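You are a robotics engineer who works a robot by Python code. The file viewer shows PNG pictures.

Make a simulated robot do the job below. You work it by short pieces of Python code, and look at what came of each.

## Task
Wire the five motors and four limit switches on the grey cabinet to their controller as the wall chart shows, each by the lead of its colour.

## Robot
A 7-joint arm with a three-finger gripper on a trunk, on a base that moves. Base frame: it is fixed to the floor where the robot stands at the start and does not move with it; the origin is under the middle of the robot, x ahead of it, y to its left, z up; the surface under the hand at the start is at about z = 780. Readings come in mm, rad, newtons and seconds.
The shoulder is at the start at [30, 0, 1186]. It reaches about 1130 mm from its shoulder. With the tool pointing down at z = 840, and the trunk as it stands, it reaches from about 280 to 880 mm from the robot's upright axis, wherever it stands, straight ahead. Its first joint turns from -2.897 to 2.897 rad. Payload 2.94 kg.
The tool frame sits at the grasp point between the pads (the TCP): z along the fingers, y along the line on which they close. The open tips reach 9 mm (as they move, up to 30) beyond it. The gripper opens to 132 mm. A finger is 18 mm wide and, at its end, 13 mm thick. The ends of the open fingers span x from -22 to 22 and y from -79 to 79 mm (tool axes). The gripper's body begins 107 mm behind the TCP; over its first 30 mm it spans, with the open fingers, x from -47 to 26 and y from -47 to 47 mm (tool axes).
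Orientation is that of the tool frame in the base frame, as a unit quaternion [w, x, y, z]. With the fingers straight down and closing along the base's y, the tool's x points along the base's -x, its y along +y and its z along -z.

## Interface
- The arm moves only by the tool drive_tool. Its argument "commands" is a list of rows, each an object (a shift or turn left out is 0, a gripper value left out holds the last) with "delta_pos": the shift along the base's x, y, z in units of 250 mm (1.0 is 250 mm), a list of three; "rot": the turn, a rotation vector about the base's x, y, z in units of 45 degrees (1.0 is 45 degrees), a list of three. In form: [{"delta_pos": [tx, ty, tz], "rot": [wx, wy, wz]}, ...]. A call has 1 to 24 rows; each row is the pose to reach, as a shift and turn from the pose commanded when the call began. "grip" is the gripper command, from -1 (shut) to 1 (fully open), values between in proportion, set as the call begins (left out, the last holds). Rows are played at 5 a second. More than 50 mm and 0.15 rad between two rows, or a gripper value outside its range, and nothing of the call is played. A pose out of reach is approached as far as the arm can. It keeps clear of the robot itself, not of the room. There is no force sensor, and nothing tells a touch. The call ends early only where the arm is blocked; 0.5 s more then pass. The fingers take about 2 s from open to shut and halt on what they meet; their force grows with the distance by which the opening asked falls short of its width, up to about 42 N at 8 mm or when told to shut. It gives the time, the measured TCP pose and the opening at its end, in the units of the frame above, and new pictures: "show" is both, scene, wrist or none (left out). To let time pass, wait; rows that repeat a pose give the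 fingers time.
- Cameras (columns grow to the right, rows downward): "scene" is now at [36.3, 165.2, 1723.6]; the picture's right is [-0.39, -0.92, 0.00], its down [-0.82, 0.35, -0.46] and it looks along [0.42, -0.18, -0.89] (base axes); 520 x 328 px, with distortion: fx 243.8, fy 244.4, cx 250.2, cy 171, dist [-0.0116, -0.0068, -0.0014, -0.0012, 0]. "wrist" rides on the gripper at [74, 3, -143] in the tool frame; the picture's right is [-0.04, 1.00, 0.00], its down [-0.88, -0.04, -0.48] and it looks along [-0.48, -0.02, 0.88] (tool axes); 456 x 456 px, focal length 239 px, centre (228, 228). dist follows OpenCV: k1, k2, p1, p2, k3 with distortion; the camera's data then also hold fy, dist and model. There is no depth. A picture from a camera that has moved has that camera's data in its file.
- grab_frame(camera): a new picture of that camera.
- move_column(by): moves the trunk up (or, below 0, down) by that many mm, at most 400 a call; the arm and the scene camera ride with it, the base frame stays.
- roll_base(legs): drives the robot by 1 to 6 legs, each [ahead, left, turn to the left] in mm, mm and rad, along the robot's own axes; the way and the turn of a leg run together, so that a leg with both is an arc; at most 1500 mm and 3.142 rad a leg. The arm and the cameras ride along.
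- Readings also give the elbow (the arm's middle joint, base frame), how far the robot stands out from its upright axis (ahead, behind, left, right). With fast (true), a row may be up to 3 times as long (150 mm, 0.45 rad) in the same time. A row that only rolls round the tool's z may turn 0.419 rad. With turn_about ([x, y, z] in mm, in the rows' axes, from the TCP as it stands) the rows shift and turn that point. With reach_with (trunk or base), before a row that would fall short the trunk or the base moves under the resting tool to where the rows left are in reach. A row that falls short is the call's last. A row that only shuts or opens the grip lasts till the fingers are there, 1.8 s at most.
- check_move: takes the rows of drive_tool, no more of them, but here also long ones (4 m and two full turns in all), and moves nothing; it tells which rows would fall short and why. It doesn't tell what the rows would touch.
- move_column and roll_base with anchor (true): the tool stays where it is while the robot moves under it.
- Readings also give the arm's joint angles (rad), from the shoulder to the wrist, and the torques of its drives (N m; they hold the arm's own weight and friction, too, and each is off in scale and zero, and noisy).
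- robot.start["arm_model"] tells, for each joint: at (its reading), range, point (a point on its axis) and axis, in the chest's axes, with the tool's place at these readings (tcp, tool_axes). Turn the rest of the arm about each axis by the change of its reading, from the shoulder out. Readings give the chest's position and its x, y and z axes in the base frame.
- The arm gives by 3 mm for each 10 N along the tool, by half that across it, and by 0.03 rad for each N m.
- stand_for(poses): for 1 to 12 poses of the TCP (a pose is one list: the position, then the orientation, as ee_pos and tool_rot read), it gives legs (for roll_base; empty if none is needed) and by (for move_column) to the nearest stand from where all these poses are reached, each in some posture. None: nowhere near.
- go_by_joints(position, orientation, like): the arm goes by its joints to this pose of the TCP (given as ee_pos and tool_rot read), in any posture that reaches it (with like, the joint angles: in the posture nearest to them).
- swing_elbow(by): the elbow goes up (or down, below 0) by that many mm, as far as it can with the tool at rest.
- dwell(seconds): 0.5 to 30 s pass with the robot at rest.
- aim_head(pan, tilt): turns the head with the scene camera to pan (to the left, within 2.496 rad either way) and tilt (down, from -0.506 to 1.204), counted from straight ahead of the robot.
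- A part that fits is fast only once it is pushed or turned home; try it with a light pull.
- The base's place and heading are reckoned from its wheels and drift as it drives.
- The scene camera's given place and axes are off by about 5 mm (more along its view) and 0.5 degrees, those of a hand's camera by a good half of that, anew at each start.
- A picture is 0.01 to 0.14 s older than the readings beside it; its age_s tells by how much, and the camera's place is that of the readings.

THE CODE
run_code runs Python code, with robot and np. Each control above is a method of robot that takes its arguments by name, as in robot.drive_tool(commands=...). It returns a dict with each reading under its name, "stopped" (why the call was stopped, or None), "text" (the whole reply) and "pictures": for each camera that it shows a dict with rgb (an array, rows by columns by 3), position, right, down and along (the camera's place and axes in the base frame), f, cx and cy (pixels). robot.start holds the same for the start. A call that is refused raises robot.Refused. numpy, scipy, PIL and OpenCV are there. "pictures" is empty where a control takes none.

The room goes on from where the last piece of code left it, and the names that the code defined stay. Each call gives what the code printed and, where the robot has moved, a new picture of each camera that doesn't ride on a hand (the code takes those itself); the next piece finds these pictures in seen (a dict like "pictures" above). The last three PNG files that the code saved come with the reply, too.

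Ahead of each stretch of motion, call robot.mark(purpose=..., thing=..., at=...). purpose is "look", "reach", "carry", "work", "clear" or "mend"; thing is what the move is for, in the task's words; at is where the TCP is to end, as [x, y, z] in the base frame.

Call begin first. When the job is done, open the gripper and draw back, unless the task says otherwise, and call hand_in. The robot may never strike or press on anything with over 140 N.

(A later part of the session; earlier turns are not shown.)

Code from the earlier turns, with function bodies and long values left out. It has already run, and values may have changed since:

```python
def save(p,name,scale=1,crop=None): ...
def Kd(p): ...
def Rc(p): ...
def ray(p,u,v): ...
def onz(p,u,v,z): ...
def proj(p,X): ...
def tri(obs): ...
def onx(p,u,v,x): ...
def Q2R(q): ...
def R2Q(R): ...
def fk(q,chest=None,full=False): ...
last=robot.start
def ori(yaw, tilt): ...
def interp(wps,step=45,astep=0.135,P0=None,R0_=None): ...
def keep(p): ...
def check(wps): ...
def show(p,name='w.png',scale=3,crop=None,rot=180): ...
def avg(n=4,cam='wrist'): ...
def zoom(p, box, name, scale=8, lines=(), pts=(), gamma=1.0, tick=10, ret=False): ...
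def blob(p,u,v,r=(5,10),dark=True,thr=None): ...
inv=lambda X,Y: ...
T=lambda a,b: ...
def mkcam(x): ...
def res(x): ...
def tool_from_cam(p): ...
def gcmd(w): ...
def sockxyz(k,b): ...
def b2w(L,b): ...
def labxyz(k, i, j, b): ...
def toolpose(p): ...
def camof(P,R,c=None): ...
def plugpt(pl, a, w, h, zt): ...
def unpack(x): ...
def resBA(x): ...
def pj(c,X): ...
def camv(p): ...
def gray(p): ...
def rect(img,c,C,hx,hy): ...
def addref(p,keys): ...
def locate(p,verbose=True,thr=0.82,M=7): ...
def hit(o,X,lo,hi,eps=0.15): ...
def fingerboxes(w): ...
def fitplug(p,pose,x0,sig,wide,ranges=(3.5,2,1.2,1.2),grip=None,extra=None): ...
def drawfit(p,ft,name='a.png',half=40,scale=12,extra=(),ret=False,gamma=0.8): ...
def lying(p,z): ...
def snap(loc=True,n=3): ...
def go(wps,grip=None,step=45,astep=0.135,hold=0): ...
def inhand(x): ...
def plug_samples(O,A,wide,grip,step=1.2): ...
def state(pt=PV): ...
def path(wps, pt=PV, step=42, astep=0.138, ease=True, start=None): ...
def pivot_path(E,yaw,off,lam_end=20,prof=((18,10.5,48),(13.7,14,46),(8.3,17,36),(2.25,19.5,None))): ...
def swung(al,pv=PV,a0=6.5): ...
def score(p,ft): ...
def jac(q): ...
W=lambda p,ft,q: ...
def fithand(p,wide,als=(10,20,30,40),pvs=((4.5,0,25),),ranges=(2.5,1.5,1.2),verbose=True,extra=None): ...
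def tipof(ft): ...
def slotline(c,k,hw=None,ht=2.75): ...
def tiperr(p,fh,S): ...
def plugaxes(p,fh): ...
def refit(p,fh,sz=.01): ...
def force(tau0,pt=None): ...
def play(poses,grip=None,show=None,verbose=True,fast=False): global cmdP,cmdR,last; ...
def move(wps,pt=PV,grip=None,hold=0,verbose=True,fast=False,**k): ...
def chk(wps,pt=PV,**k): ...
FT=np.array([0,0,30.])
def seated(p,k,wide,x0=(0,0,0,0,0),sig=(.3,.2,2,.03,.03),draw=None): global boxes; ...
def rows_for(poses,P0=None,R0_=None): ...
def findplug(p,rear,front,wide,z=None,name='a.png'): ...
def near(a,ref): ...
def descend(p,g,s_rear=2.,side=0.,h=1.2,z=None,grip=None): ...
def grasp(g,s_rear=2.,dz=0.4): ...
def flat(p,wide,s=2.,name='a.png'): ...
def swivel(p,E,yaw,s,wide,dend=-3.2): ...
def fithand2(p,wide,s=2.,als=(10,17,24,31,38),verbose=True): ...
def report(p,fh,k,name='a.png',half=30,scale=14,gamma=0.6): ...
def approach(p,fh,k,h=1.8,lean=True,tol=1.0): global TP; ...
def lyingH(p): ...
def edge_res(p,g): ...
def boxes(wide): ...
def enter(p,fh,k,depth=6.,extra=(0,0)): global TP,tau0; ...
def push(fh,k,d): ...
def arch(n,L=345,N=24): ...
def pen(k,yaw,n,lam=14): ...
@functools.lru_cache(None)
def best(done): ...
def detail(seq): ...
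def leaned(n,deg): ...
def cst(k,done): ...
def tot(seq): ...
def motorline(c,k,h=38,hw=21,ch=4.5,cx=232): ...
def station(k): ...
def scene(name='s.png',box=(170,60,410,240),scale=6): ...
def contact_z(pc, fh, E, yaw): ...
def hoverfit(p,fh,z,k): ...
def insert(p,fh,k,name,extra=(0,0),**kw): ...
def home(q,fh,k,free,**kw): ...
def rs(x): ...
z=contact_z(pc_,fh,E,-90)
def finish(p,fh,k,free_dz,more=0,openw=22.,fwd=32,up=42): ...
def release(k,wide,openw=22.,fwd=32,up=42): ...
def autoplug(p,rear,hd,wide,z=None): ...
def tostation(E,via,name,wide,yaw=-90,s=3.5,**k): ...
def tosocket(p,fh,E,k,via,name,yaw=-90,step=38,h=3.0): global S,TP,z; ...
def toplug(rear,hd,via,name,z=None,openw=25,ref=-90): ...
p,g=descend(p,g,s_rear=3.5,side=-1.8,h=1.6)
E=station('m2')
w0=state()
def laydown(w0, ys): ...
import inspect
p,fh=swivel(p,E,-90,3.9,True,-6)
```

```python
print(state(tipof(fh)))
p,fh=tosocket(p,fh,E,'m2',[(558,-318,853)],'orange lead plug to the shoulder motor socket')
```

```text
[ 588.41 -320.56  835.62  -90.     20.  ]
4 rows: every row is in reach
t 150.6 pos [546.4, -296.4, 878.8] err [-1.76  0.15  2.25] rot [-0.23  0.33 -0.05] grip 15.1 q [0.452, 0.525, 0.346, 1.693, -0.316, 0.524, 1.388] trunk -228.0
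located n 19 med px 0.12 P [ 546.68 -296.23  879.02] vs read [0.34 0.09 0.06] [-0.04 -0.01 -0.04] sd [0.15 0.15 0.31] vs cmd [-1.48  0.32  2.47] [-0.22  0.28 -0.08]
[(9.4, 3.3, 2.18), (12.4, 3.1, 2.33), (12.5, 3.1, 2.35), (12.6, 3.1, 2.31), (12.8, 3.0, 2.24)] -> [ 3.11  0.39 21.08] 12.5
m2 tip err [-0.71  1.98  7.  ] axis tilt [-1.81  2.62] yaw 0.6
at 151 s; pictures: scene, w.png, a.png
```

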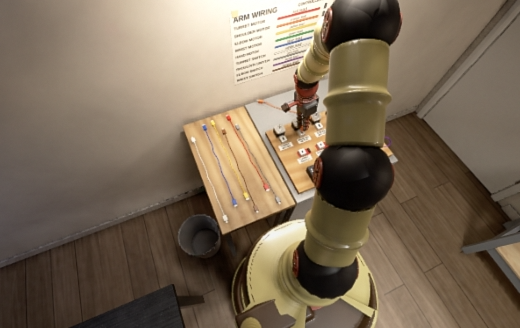

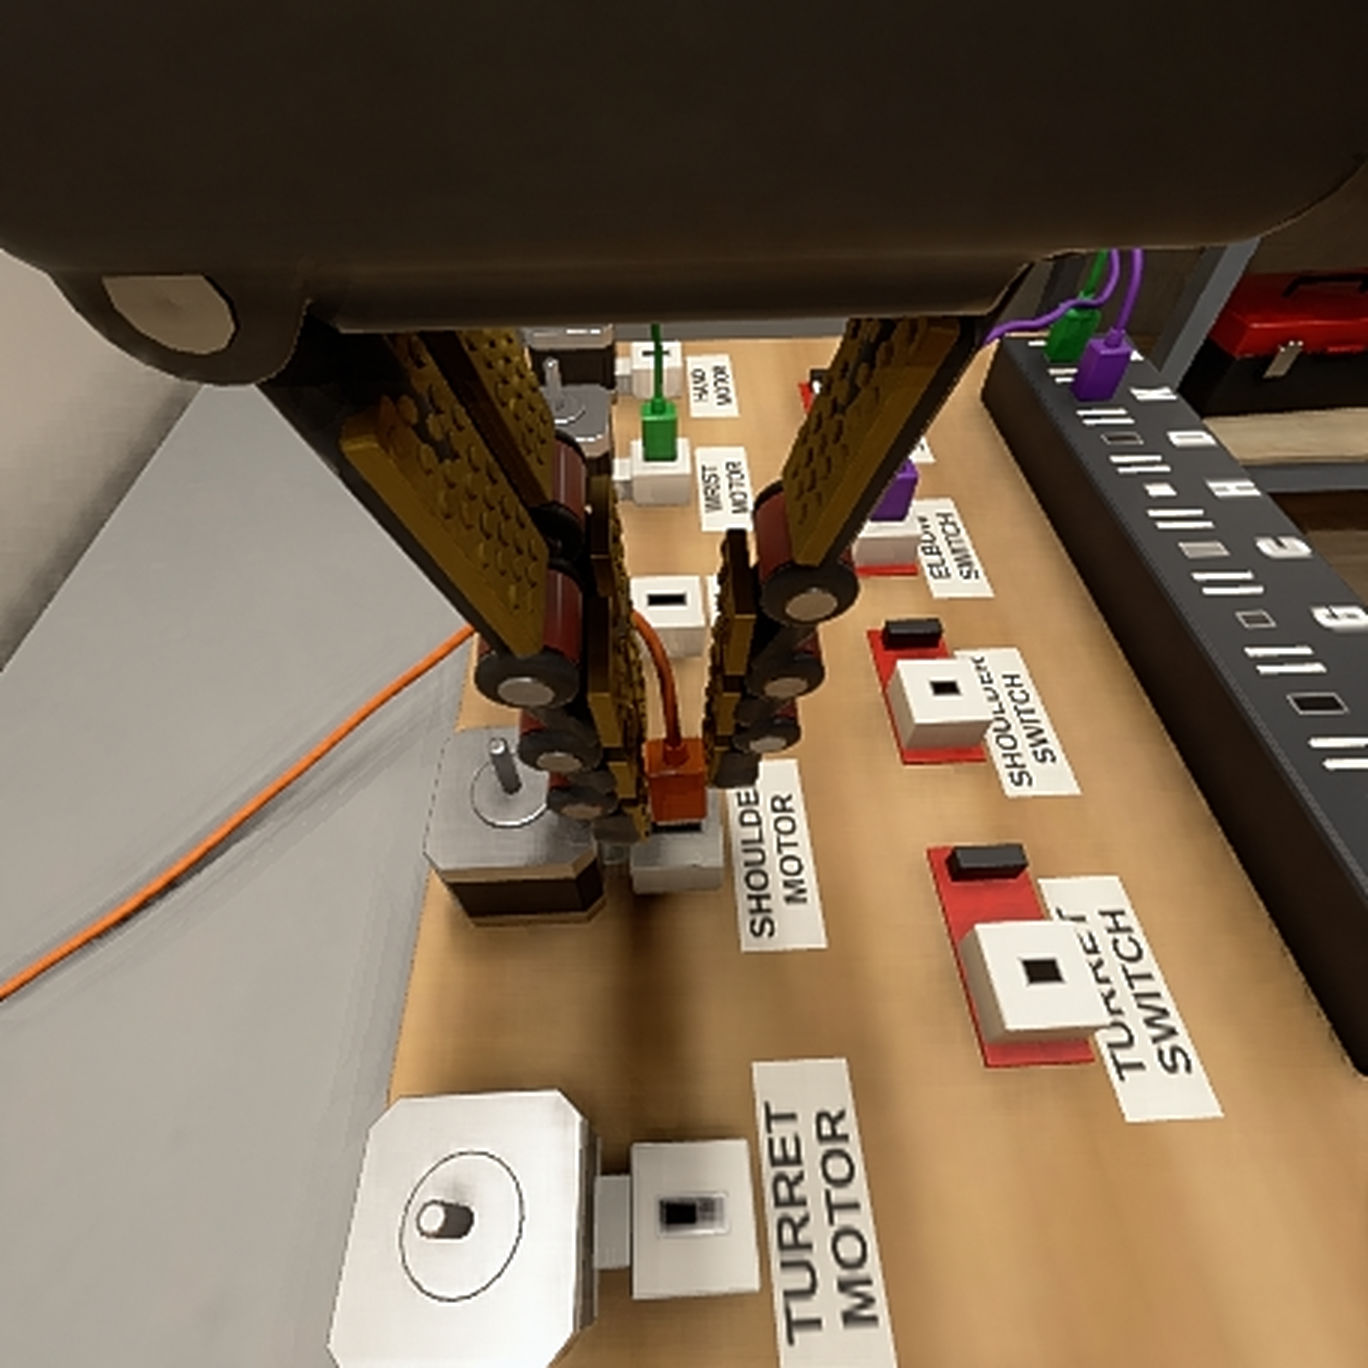

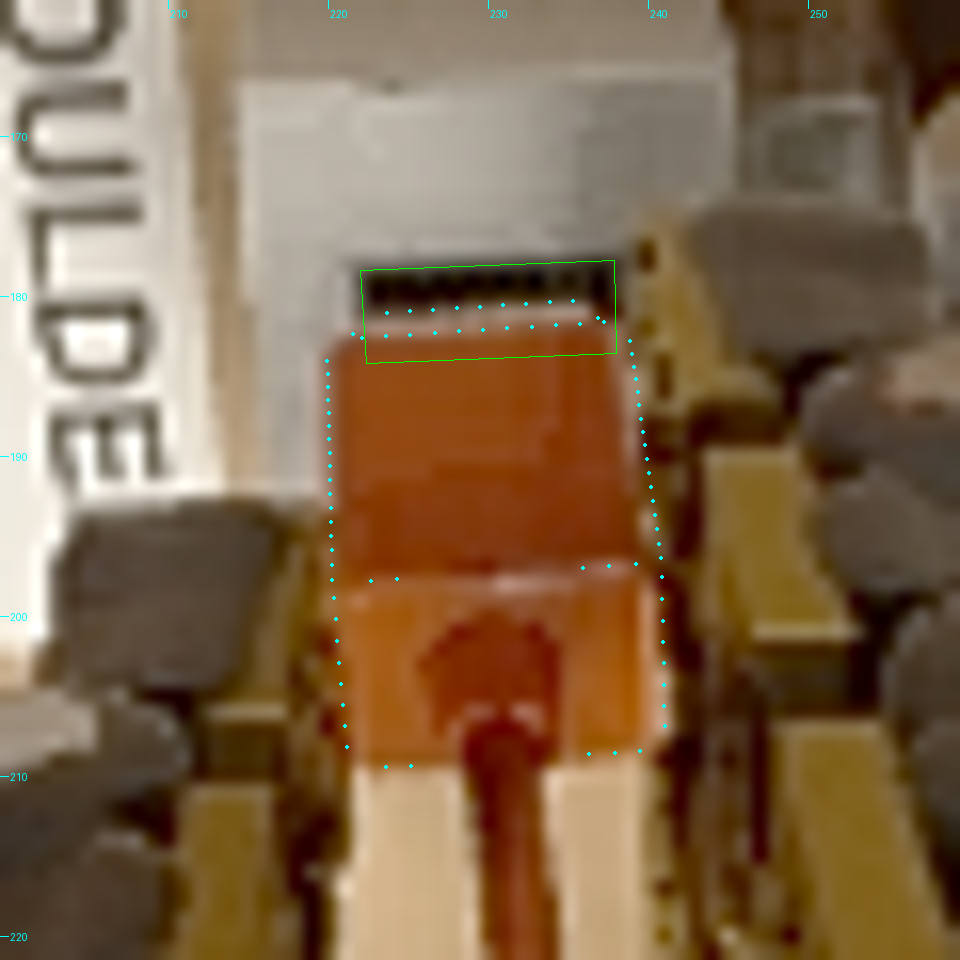

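```python
p=approach(p,fh,'m2',h=1.7); fh=hoverfit(p,fh,z,'m2')
```

```text
t 151.3 pos [548.0, -295.8, 872.9] err [-0.87  0.41  1.66] rot [0.11 0.02 0.06] grip 15.1 q [0.435, 0.522, 0.367, 1.695, -0.405, 0.503, 1.485] trunk -228.0
located n 19 med px 0.10 P [ 547.93 -295.07  873.93] vs read [-0.03  0.6   0.41] [-0.09 -0.01  0.01] sd [0.14 0.14 0.27] vs cmd [-0.94  1.14  2.69] [ 0.1   0.06 -0.01]
[(11.9, 3.1, 2.28), (12.0, 3.1, 2.27), (12.1, 3.1, 2.22), (14.5, 3.3, 2.25), (14.6, 3.3, 2.25)] -> [ 3.12  0.59 21.08] 11.9
m2 tip err [1.06 0.81 1.91] axis tilt [-1.33 -0.26] yaw 0.6
at 151 s; pictures: scene, a.png
```

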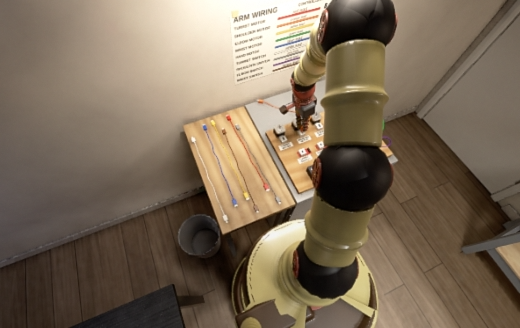

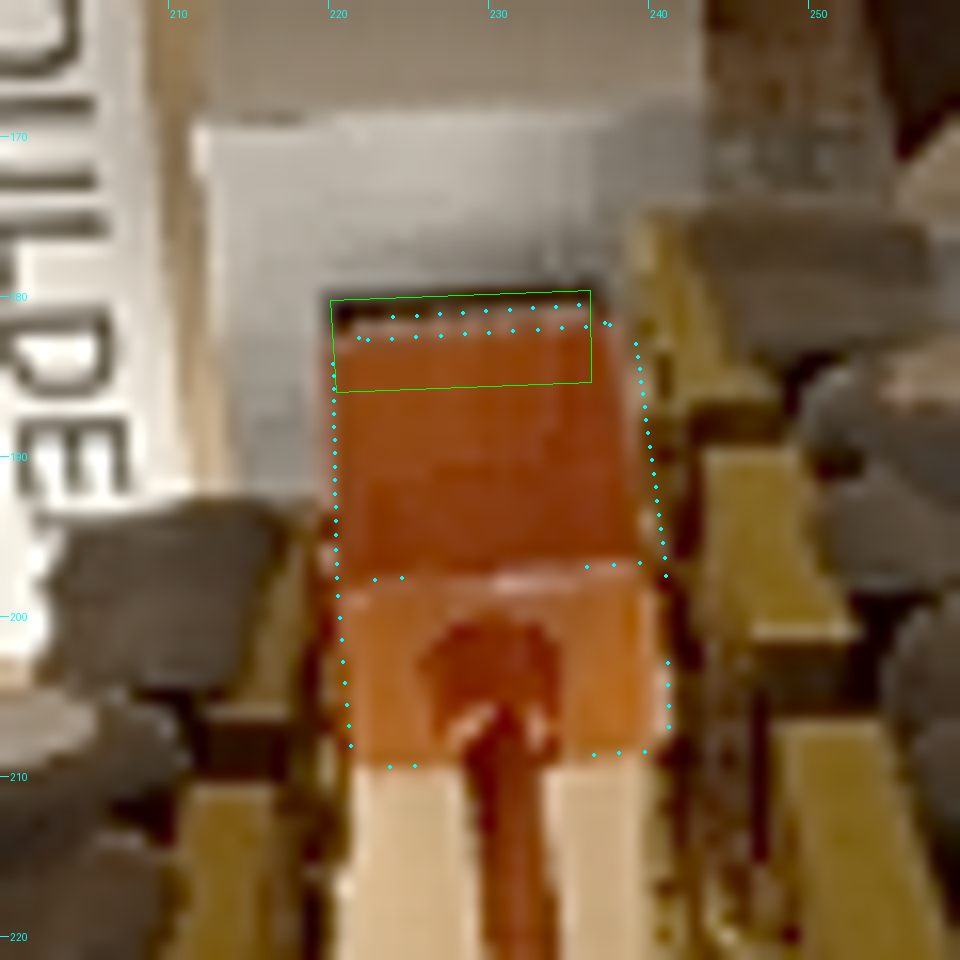

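```python
p,ok=insert(p,fh,'m2','orange lead plug into the shoulder motor socket',extra=(0.4,0.1));print(ok)
```

```text
located n 19 med px 0.08 P [ 547.32 -295.15  869.58] vs read [0.05 0.64 0.67] [-0.12 -0.01 -0.04] sd [0.14 0.13 0.25] vs cmd [-0.9   1.78  6.75] [ 0.06  0.08 -0.04]
m2 tip err [ 0.43  0.7  -2.44] axis tilt [-1.35 -0.3 ] yaw 0.6
F [-0.43  2.39  9.24]
located n 19 med px 0.09 P [ 547.17 -294.92  865.42] vs read [ 0.01 -0.06 -0.22] [-0.08 -0.1   0.03] sd [0.14 0.13 0.25] vs cmd [-1.04  2.01 13.25] [-0.15  0.06 -0.11]
m2 tip err [ 0.3   0.75 -6.6 ] axis tilt [-1.32 -0.51] yaw 0.5
F [-4.27  2.08 23.27]
SHORT
False
at 154 s; pictures: scene, a.png
```

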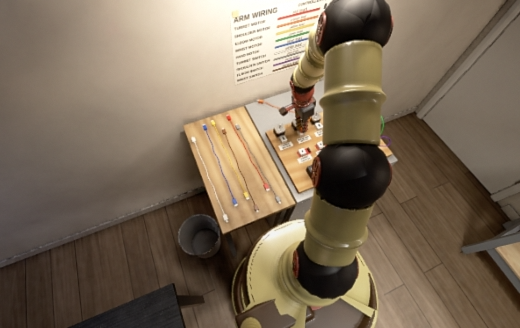

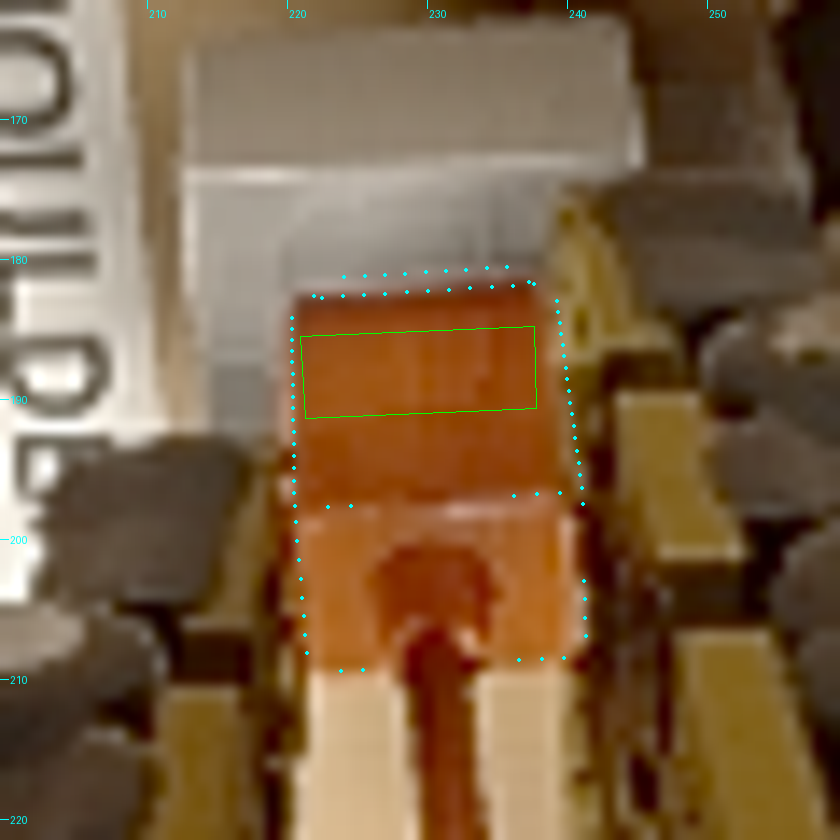

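```python
g=seated(p,'m2',True,draw='b.png');zoom(p,(190,140,290,240),'w.png',10)
```

```text
m2 seat offset [ 0.33  0.05 -0.33] tilt [0.19 1.7 ] sd [0.16 0.19 0.45] rms 0.20
at 154 s; pictures: b.png, w.png
```

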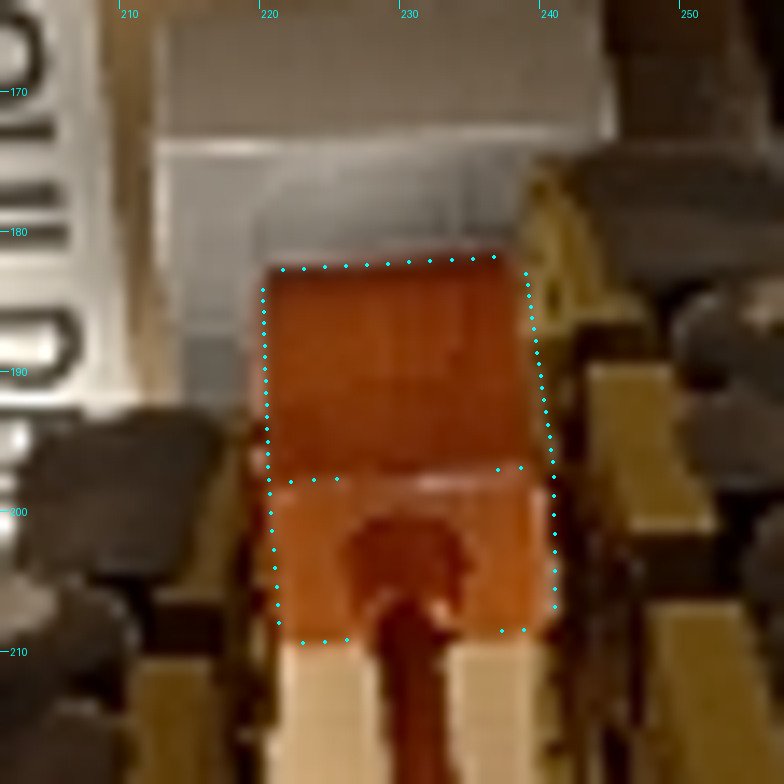

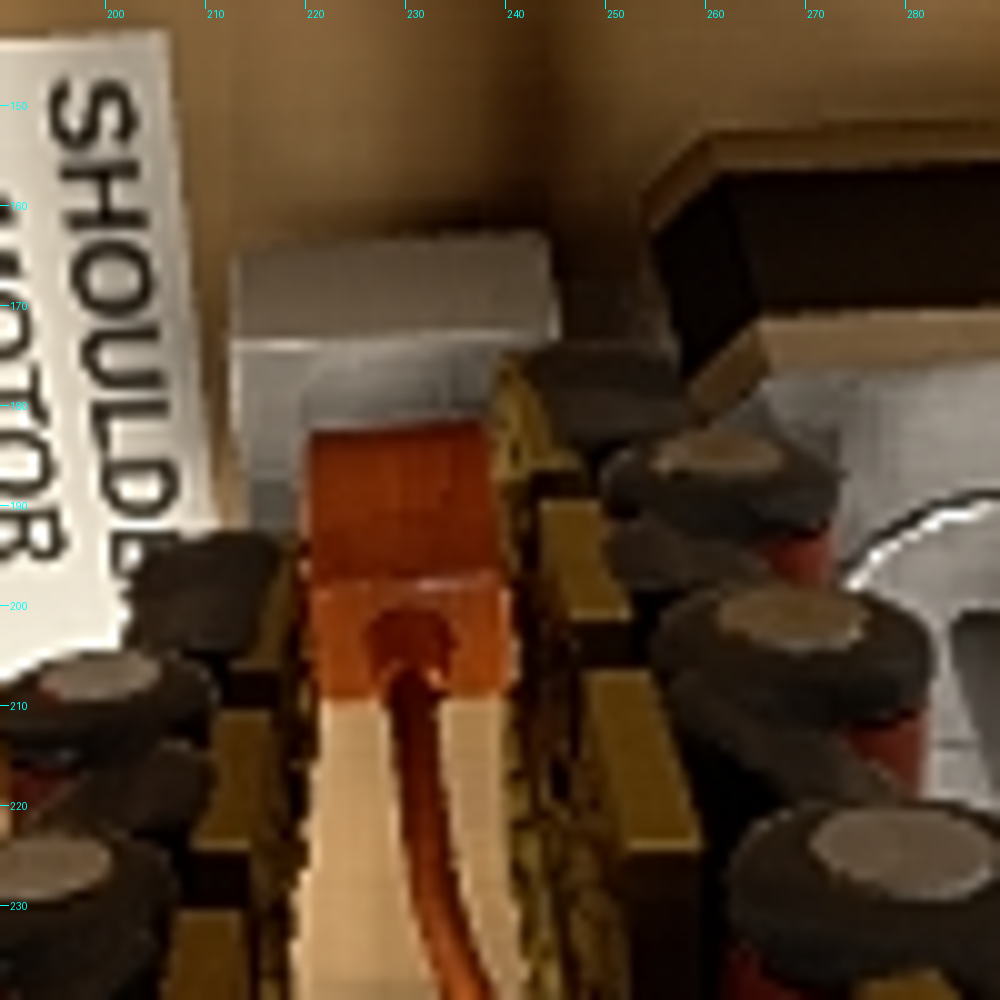

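```python
p=finish(p,fh,'m2',2.5);sc=scene(box=(210,70,370,190),scale=8)
```

```text
located n 19 med px 0.10 P [ 547.27 -295.15  865.57] vs read [ 0.43  0.13 -0.01] [-0.18 -0.06 -0.02] sd [0.14 0.13 0.25] vs cmd [-0.95  1.77  1.16] [ 0.15  0.16 -0.01]
m2 tip err [ 0.31  0.78 -6.45] axis tilt [-1.42 -0.21] yaw 0.6
F [ 1.38  2.72 -1.64]
t 157.3 pos [545.5, -256.6, 907.4] err [-0.24  0.33  1.48] rot [ 0.11  0.01 -0.02] grip 19.1 q [0.374, 0.429, 0.372, 1.751, -0.393, 0.539, 1.529] trunk -228.0
located n 27 med px 0.06 P [ 544.54 -256.58  907.46] vs read [-0.7  -0.02  0.04] [-0.11 -0.01 -0.03] sd [0.18 0.18 0.29] vs cmd [-1.2   0.34  1.55] [ 0.02 -0.02  0.01]
m2 seat offset [-0.04 -0.02 -0.29] tilt [-0.07  0.07] sd [0.2  0.2  0.47] rms 0.21
at 157 s; pictures: scene, b.png, w.png, s.png
```

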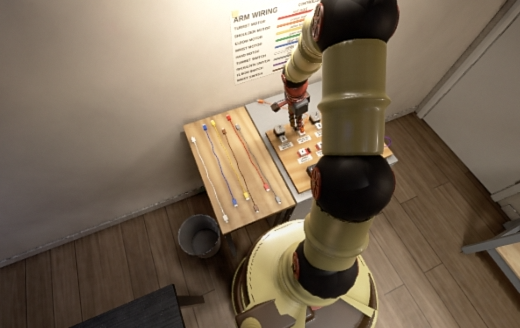

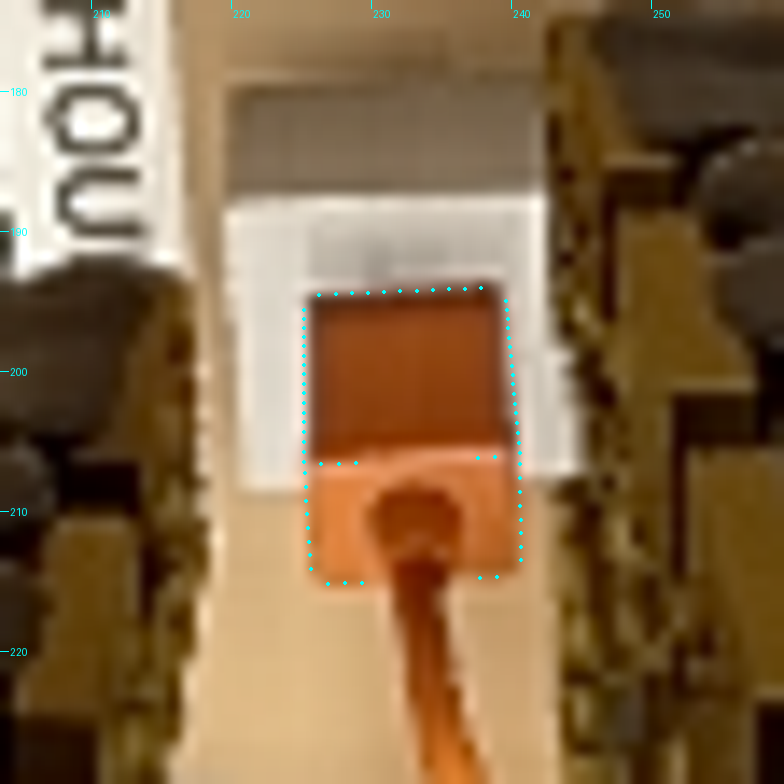

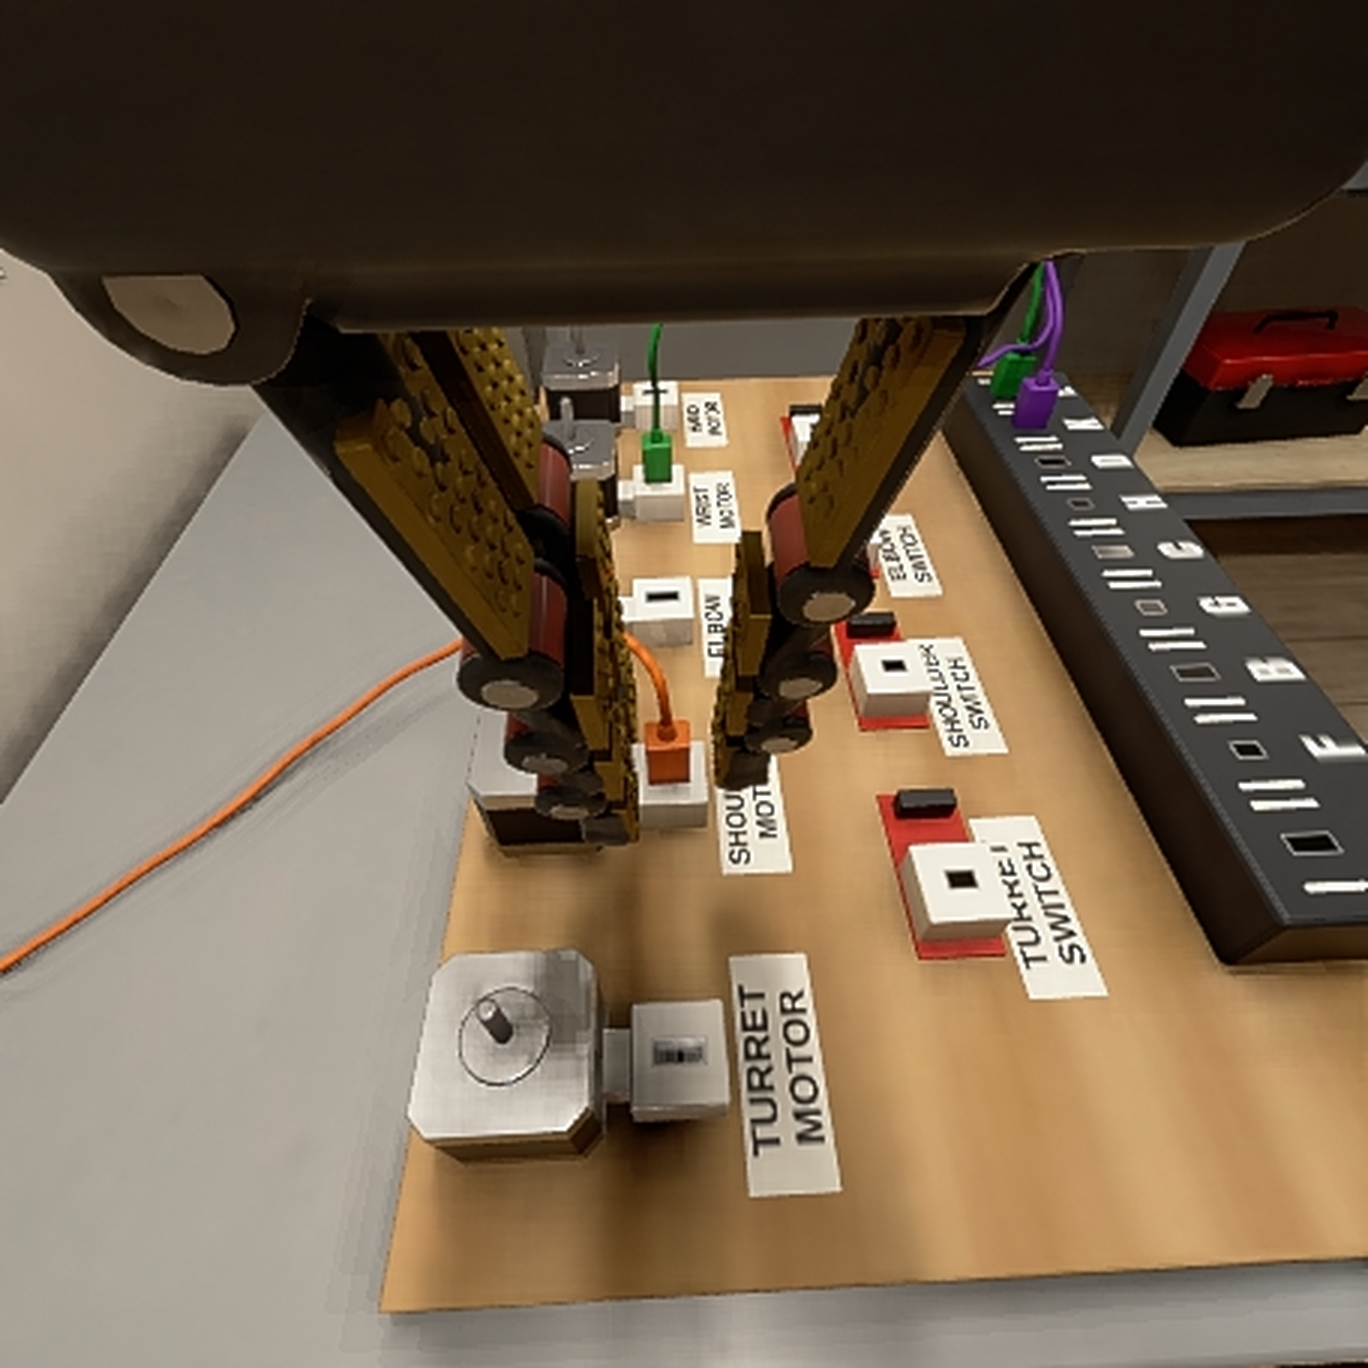

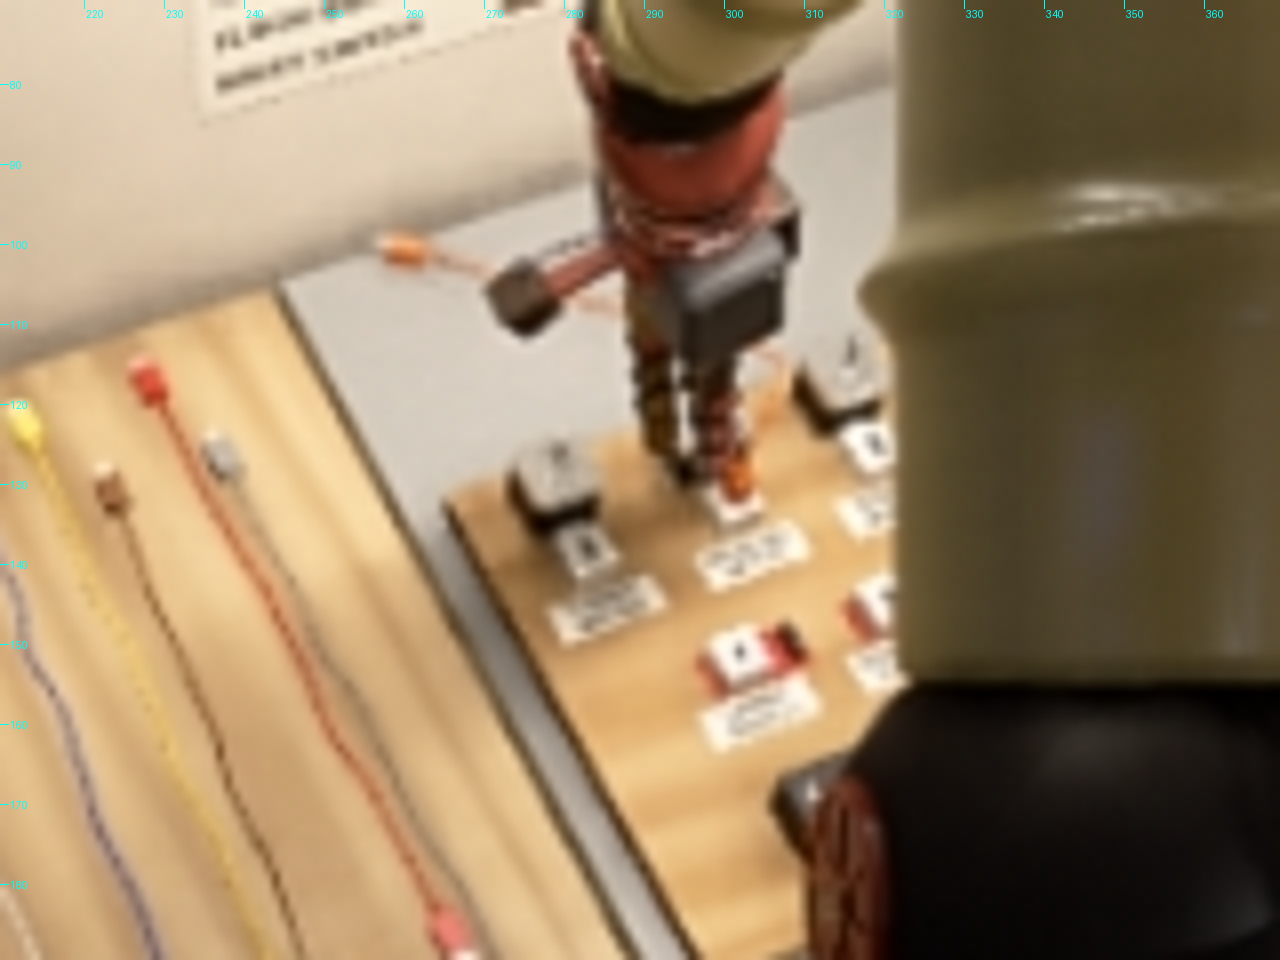

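```python
zoom(sc,(248,90,278,112),'s.png',32)
r=onz(sc,262.3-.5,101.2-.5,787);f=onz(sc,256.8-.5,100-.5,787);print(r,f,np.degrees(np.arctan2(*(f-r)[1::-1])))
print(onz(sc,244,104.5,781),onz(sc,283,92.5,781))
```

```text
[ 806.57 -226.71  787.  ] [ 824.33 -204.78  787.  ] 50.99066361696987
[ 823.27 -138.19  781.  ] [ 819.77 -351.34  781.  ]
at 157 s; pictures: s.png
```

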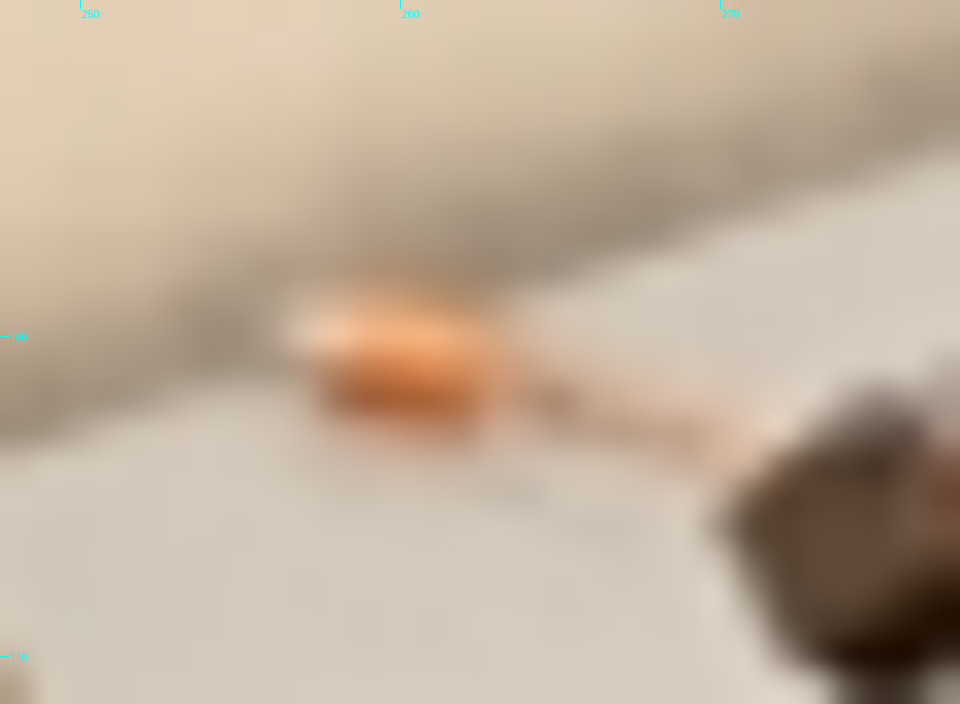

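```python
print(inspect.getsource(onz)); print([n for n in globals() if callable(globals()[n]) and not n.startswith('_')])
c=camv(p)
zoom(sc,(250,92,312,122),'s.png',20)
zoom(p,(280,100,456,260),'w.png',6)
```

```text
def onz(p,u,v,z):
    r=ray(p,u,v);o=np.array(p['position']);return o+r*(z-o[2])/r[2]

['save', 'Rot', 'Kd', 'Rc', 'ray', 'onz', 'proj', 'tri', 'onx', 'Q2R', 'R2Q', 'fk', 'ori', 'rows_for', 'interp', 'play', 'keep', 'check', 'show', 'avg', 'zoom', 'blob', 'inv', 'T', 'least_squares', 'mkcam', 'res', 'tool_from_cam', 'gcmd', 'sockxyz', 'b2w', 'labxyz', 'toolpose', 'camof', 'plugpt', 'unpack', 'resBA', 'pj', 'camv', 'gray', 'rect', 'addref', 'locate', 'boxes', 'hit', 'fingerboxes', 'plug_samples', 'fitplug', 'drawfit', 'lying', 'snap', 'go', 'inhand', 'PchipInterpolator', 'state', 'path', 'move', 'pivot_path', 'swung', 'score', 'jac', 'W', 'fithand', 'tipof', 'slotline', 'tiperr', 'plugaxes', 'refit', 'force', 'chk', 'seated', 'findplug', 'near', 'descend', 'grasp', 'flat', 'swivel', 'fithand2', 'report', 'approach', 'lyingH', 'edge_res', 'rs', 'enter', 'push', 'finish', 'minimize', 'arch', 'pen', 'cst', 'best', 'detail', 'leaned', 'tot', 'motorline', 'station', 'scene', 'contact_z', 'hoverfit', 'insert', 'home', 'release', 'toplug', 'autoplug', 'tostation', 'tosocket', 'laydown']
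at 157 s; pictures: s.png, w.png
```

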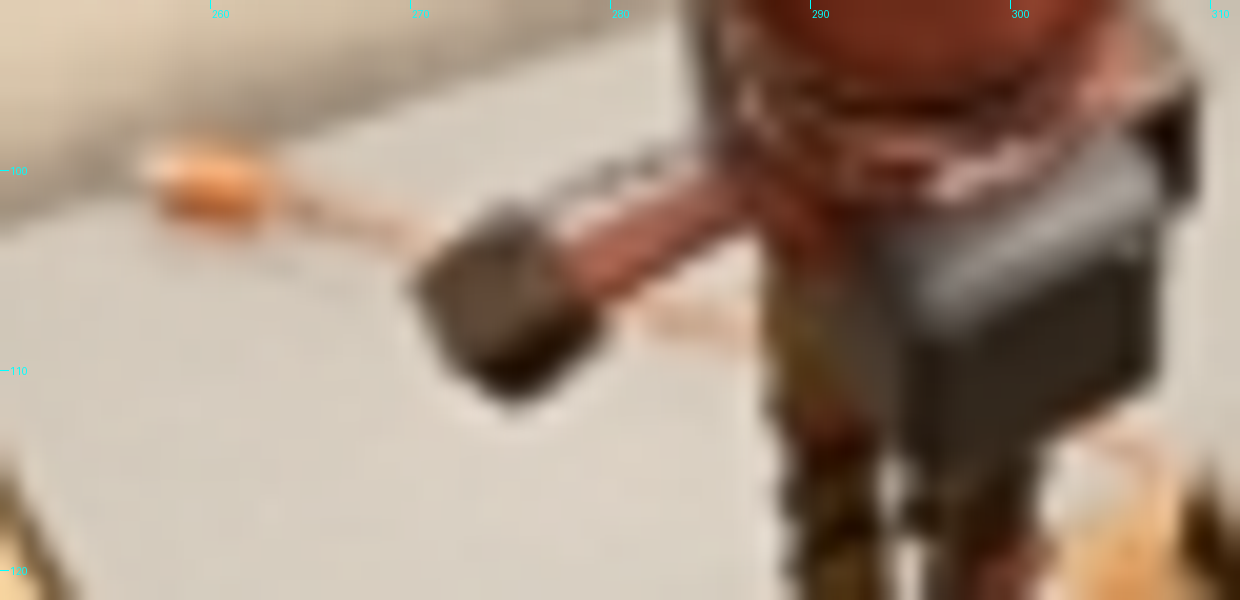

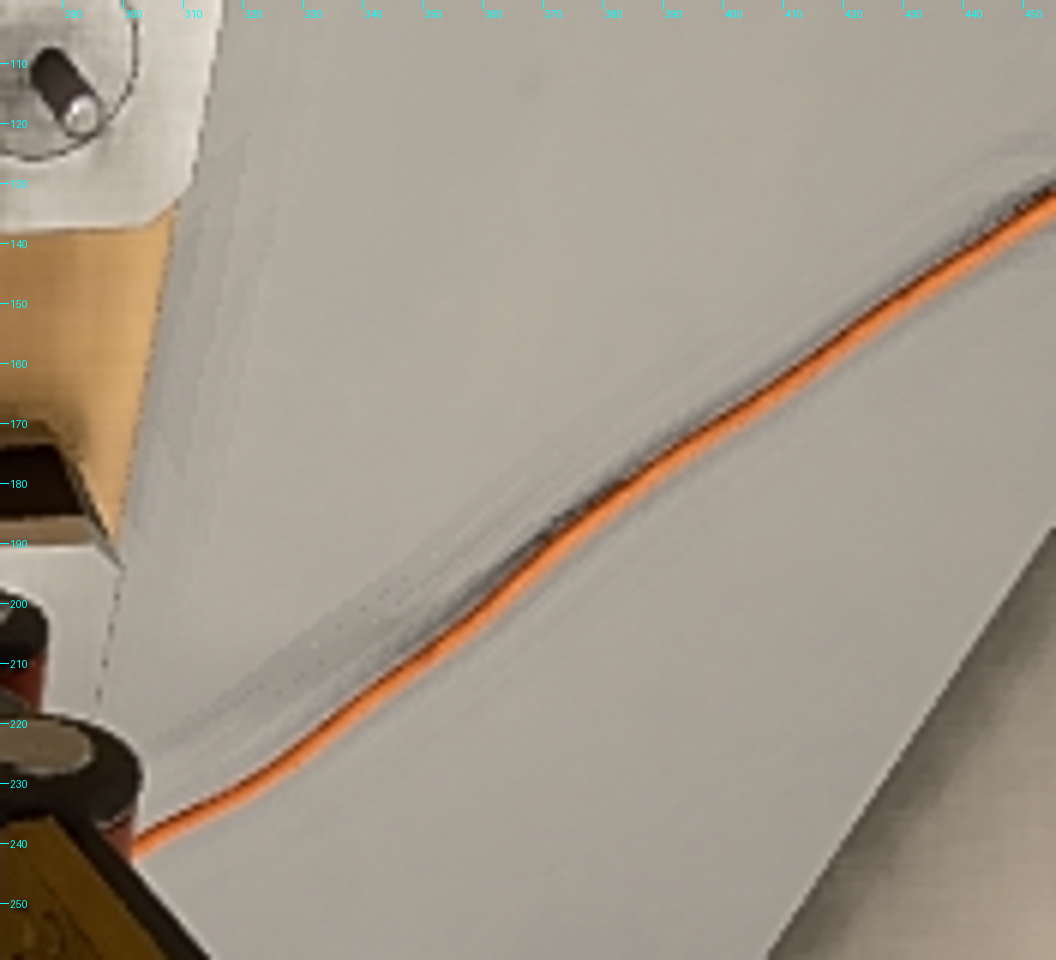

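```python
for uv in [(455,133),(430,149),(400,170),(375,187),(350,209)]: print(uv,onz(c,*uv,783))
for uv in [(265,101.9),(270,103.3),(283,107.5),(286,108.3)]: print(uv,onz(sc,*uv,783))
print('edge',onz(c,455,187,781.2),onz(c,407,259,781.2))
print('edge scene',onz(sc,250,103.4,781.2),onz(sc,280,93,781.2))
```

```text
(455, 133) [ 778.42 -252.99  783.  ]
(430, 149) [ 761.21 -269.23  783.  ]
(400, 170) [ 739.41 -293.01  783.  ]
(375, 187) [ 718.81 -314.49  783.  ]
(350, 209) [ 698.24 -346.33  783.  ]
(265, 101.9) [ 796.62 -239.81  783.  ]
(270, 103.3) [ 778.76 -258.8   783.  ]
(283, 107.5) [ 729.7 -306.   783. ]
(286, 108.3) [ 719.47 -317.24  783.  ]
edge [ 818.01 -320.14  781.2 ] [ 818.29 -450.81  781.2 ]
edge scene [ 818.11 -168.16  781.2 ] [ 822.46 -335.63  781.2 ]
at 157 s; pictures: none, as the robot has not moved
```

```python
print(state(FT))
wp=[(600,-252,893,-100,7),(690,-262,872,-122,1),(745,-287,806,-132,0)]
if chk(wp,FT):
    robot.mark(purpose='reach',thing='orange lead cable (its plug lies against the wall)',at=[744,-287,812])
    move(wp,FT,grip=gcmd(22));p=snap();show(p)
```

```text
[ 545.75 -263.31  876.6   -89.9    12.28]
8 rows: every row is in reach
t 159.4 pos [745.4, -289.5, 838.4] err [ 0.4 -2.5  2.4] rot [-0.09  0.21  0.16] grip 22.2 q [0.384, 1.012, 0.166, 1.044, -0.002, 0.918, 1.918] trunk -228.0
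located n 1 med px 0.02 P [ 745.56 -288.1   838.58] vs read [ 0.05  1.1  -0.22] [ 0.   -0.01 -0.07] sd [1.39 0.76 0.92] vs cmd [ 0.56 -1.1   2.58] [-0.03  0.21  0.05]
at 159 s; pictures: scene, w.png
```

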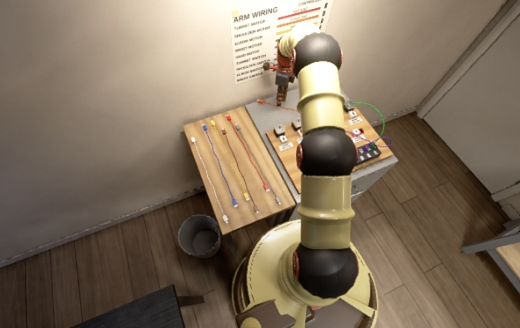

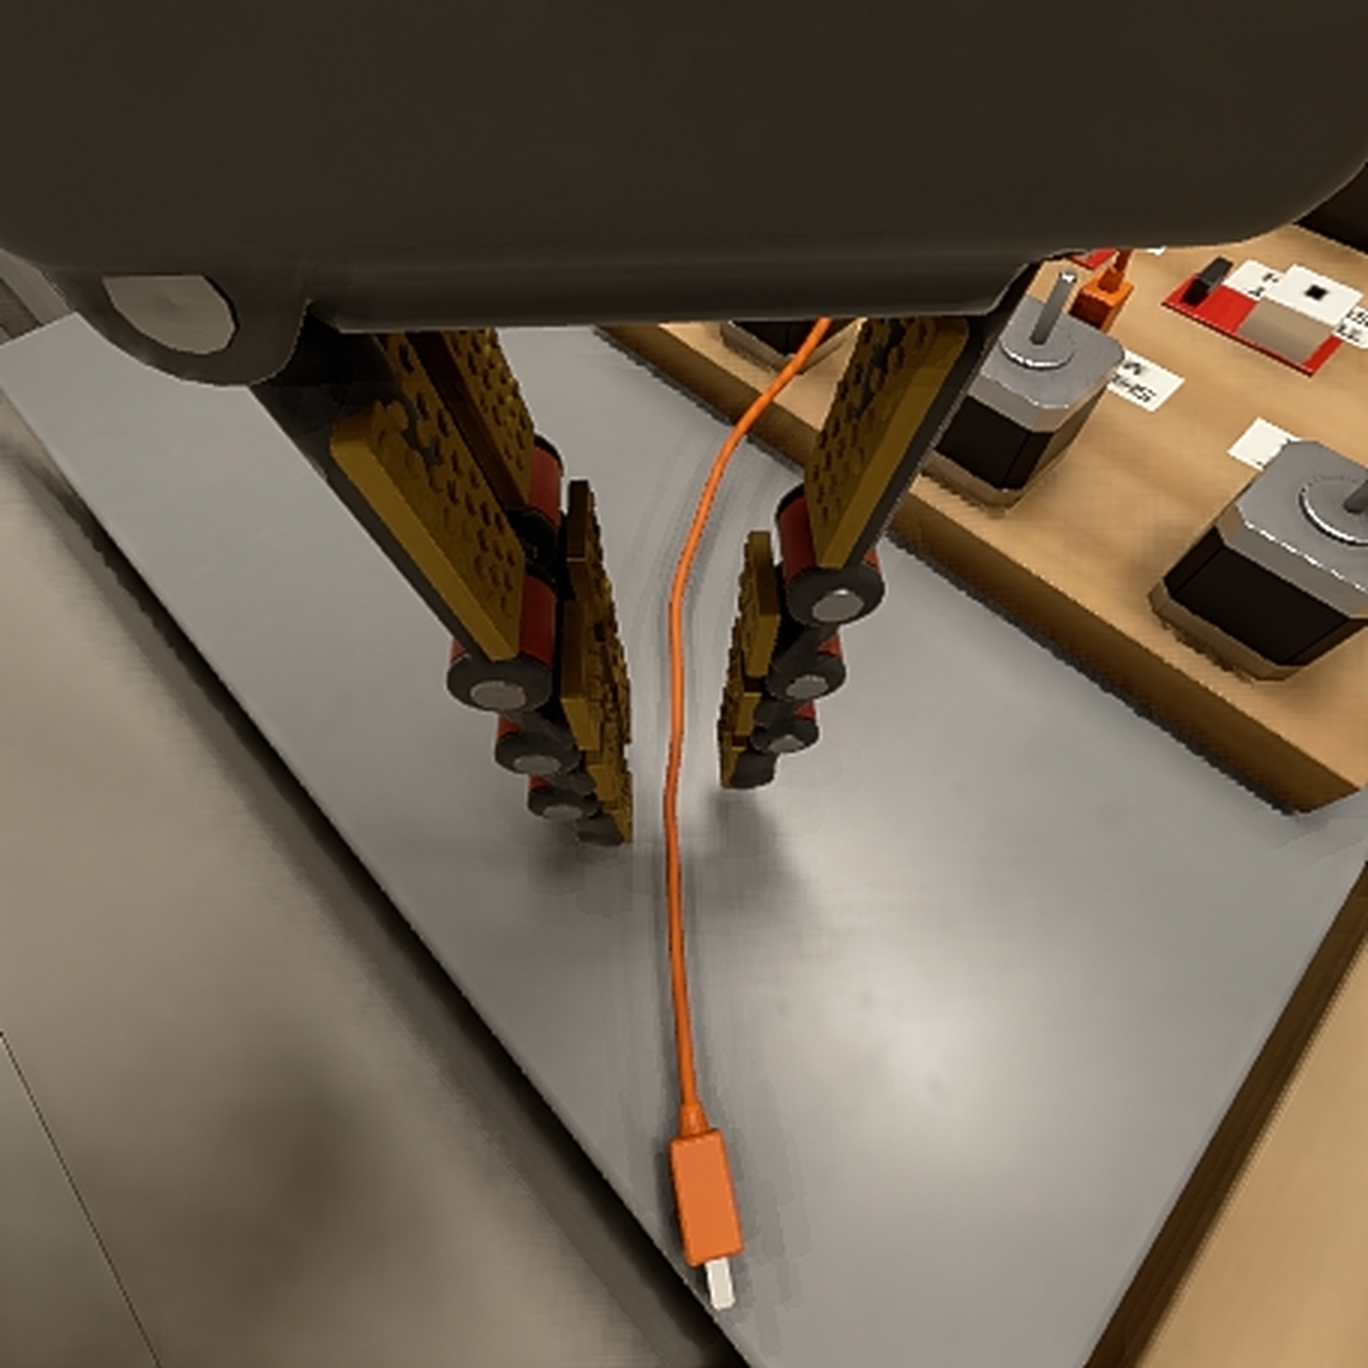

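```python
show(p,'a.png',scale=10,crop=(185,5,255,110))
c=camv(p)
for uv in [(675,700),(670,800),(675,900),(683,1030),(692,1110)]: print(uv,onz(c,*inv(*uv),783.3))
for uv in [(672,1140),(722,1130),(688,1262),(742,1252)]: print(uv,onz(c,*inv(*uv),796.2))
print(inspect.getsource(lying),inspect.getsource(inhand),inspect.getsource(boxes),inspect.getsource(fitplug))
```

```text
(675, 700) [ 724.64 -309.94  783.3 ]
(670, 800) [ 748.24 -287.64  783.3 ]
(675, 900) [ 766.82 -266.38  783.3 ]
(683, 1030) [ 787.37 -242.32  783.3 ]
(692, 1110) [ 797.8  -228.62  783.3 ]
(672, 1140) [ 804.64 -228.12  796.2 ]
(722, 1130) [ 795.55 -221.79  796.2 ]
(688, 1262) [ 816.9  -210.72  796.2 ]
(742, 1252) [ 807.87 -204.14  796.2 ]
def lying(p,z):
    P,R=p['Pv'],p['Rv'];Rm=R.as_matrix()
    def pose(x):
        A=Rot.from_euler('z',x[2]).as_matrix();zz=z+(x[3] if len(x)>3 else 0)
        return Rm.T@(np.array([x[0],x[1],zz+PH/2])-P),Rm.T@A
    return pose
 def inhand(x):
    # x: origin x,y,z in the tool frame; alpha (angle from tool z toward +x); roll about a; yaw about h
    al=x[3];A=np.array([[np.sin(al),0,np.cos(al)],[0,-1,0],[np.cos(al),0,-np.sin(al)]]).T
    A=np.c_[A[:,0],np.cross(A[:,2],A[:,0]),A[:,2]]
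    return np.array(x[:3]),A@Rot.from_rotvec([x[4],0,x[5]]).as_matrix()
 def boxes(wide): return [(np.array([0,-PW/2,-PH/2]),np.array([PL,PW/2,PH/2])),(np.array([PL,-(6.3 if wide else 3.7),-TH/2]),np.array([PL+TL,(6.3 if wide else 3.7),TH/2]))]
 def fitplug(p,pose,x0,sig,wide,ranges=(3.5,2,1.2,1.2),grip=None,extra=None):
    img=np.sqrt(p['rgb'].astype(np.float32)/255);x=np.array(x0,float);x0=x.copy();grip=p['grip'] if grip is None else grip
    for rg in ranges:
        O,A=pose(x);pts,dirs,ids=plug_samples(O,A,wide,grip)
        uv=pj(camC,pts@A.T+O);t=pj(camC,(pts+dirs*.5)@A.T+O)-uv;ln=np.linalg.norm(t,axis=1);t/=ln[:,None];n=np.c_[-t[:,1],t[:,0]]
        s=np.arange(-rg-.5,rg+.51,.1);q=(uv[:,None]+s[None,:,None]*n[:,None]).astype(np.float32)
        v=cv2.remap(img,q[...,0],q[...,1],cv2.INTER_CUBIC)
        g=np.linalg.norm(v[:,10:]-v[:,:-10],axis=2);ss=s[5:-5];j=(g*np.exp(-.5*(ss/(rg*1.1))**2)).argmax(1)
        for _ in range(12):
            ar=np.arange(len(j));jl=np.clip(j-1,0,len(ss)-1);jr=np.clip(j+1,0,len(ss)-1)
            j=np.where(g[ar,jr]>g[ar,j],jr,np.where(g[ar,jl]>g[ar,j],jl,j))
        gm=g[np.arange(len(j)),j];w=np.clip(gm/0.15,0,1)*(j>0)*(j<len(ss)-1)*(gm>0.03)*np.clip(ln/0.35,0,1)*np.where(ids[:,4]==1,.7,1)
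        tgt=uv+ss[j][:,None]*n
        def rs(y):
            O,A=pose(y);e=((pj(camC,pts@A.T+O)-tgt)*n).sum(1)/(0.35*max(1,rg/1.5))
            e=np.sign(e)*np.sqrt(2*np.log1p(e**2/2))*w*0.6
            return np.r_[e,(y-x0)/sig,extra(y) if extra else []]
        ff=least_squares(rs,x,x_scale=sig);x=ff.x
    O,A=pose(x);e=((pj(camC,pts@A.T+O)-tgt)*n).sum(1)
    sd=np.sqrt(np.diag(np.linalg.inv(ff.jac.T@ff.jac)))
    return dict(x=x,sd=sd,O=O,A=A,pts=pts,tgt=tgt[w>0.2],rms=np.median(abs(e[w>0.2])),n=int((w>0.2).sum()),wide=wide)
at 159 s; pictures: a.png
```

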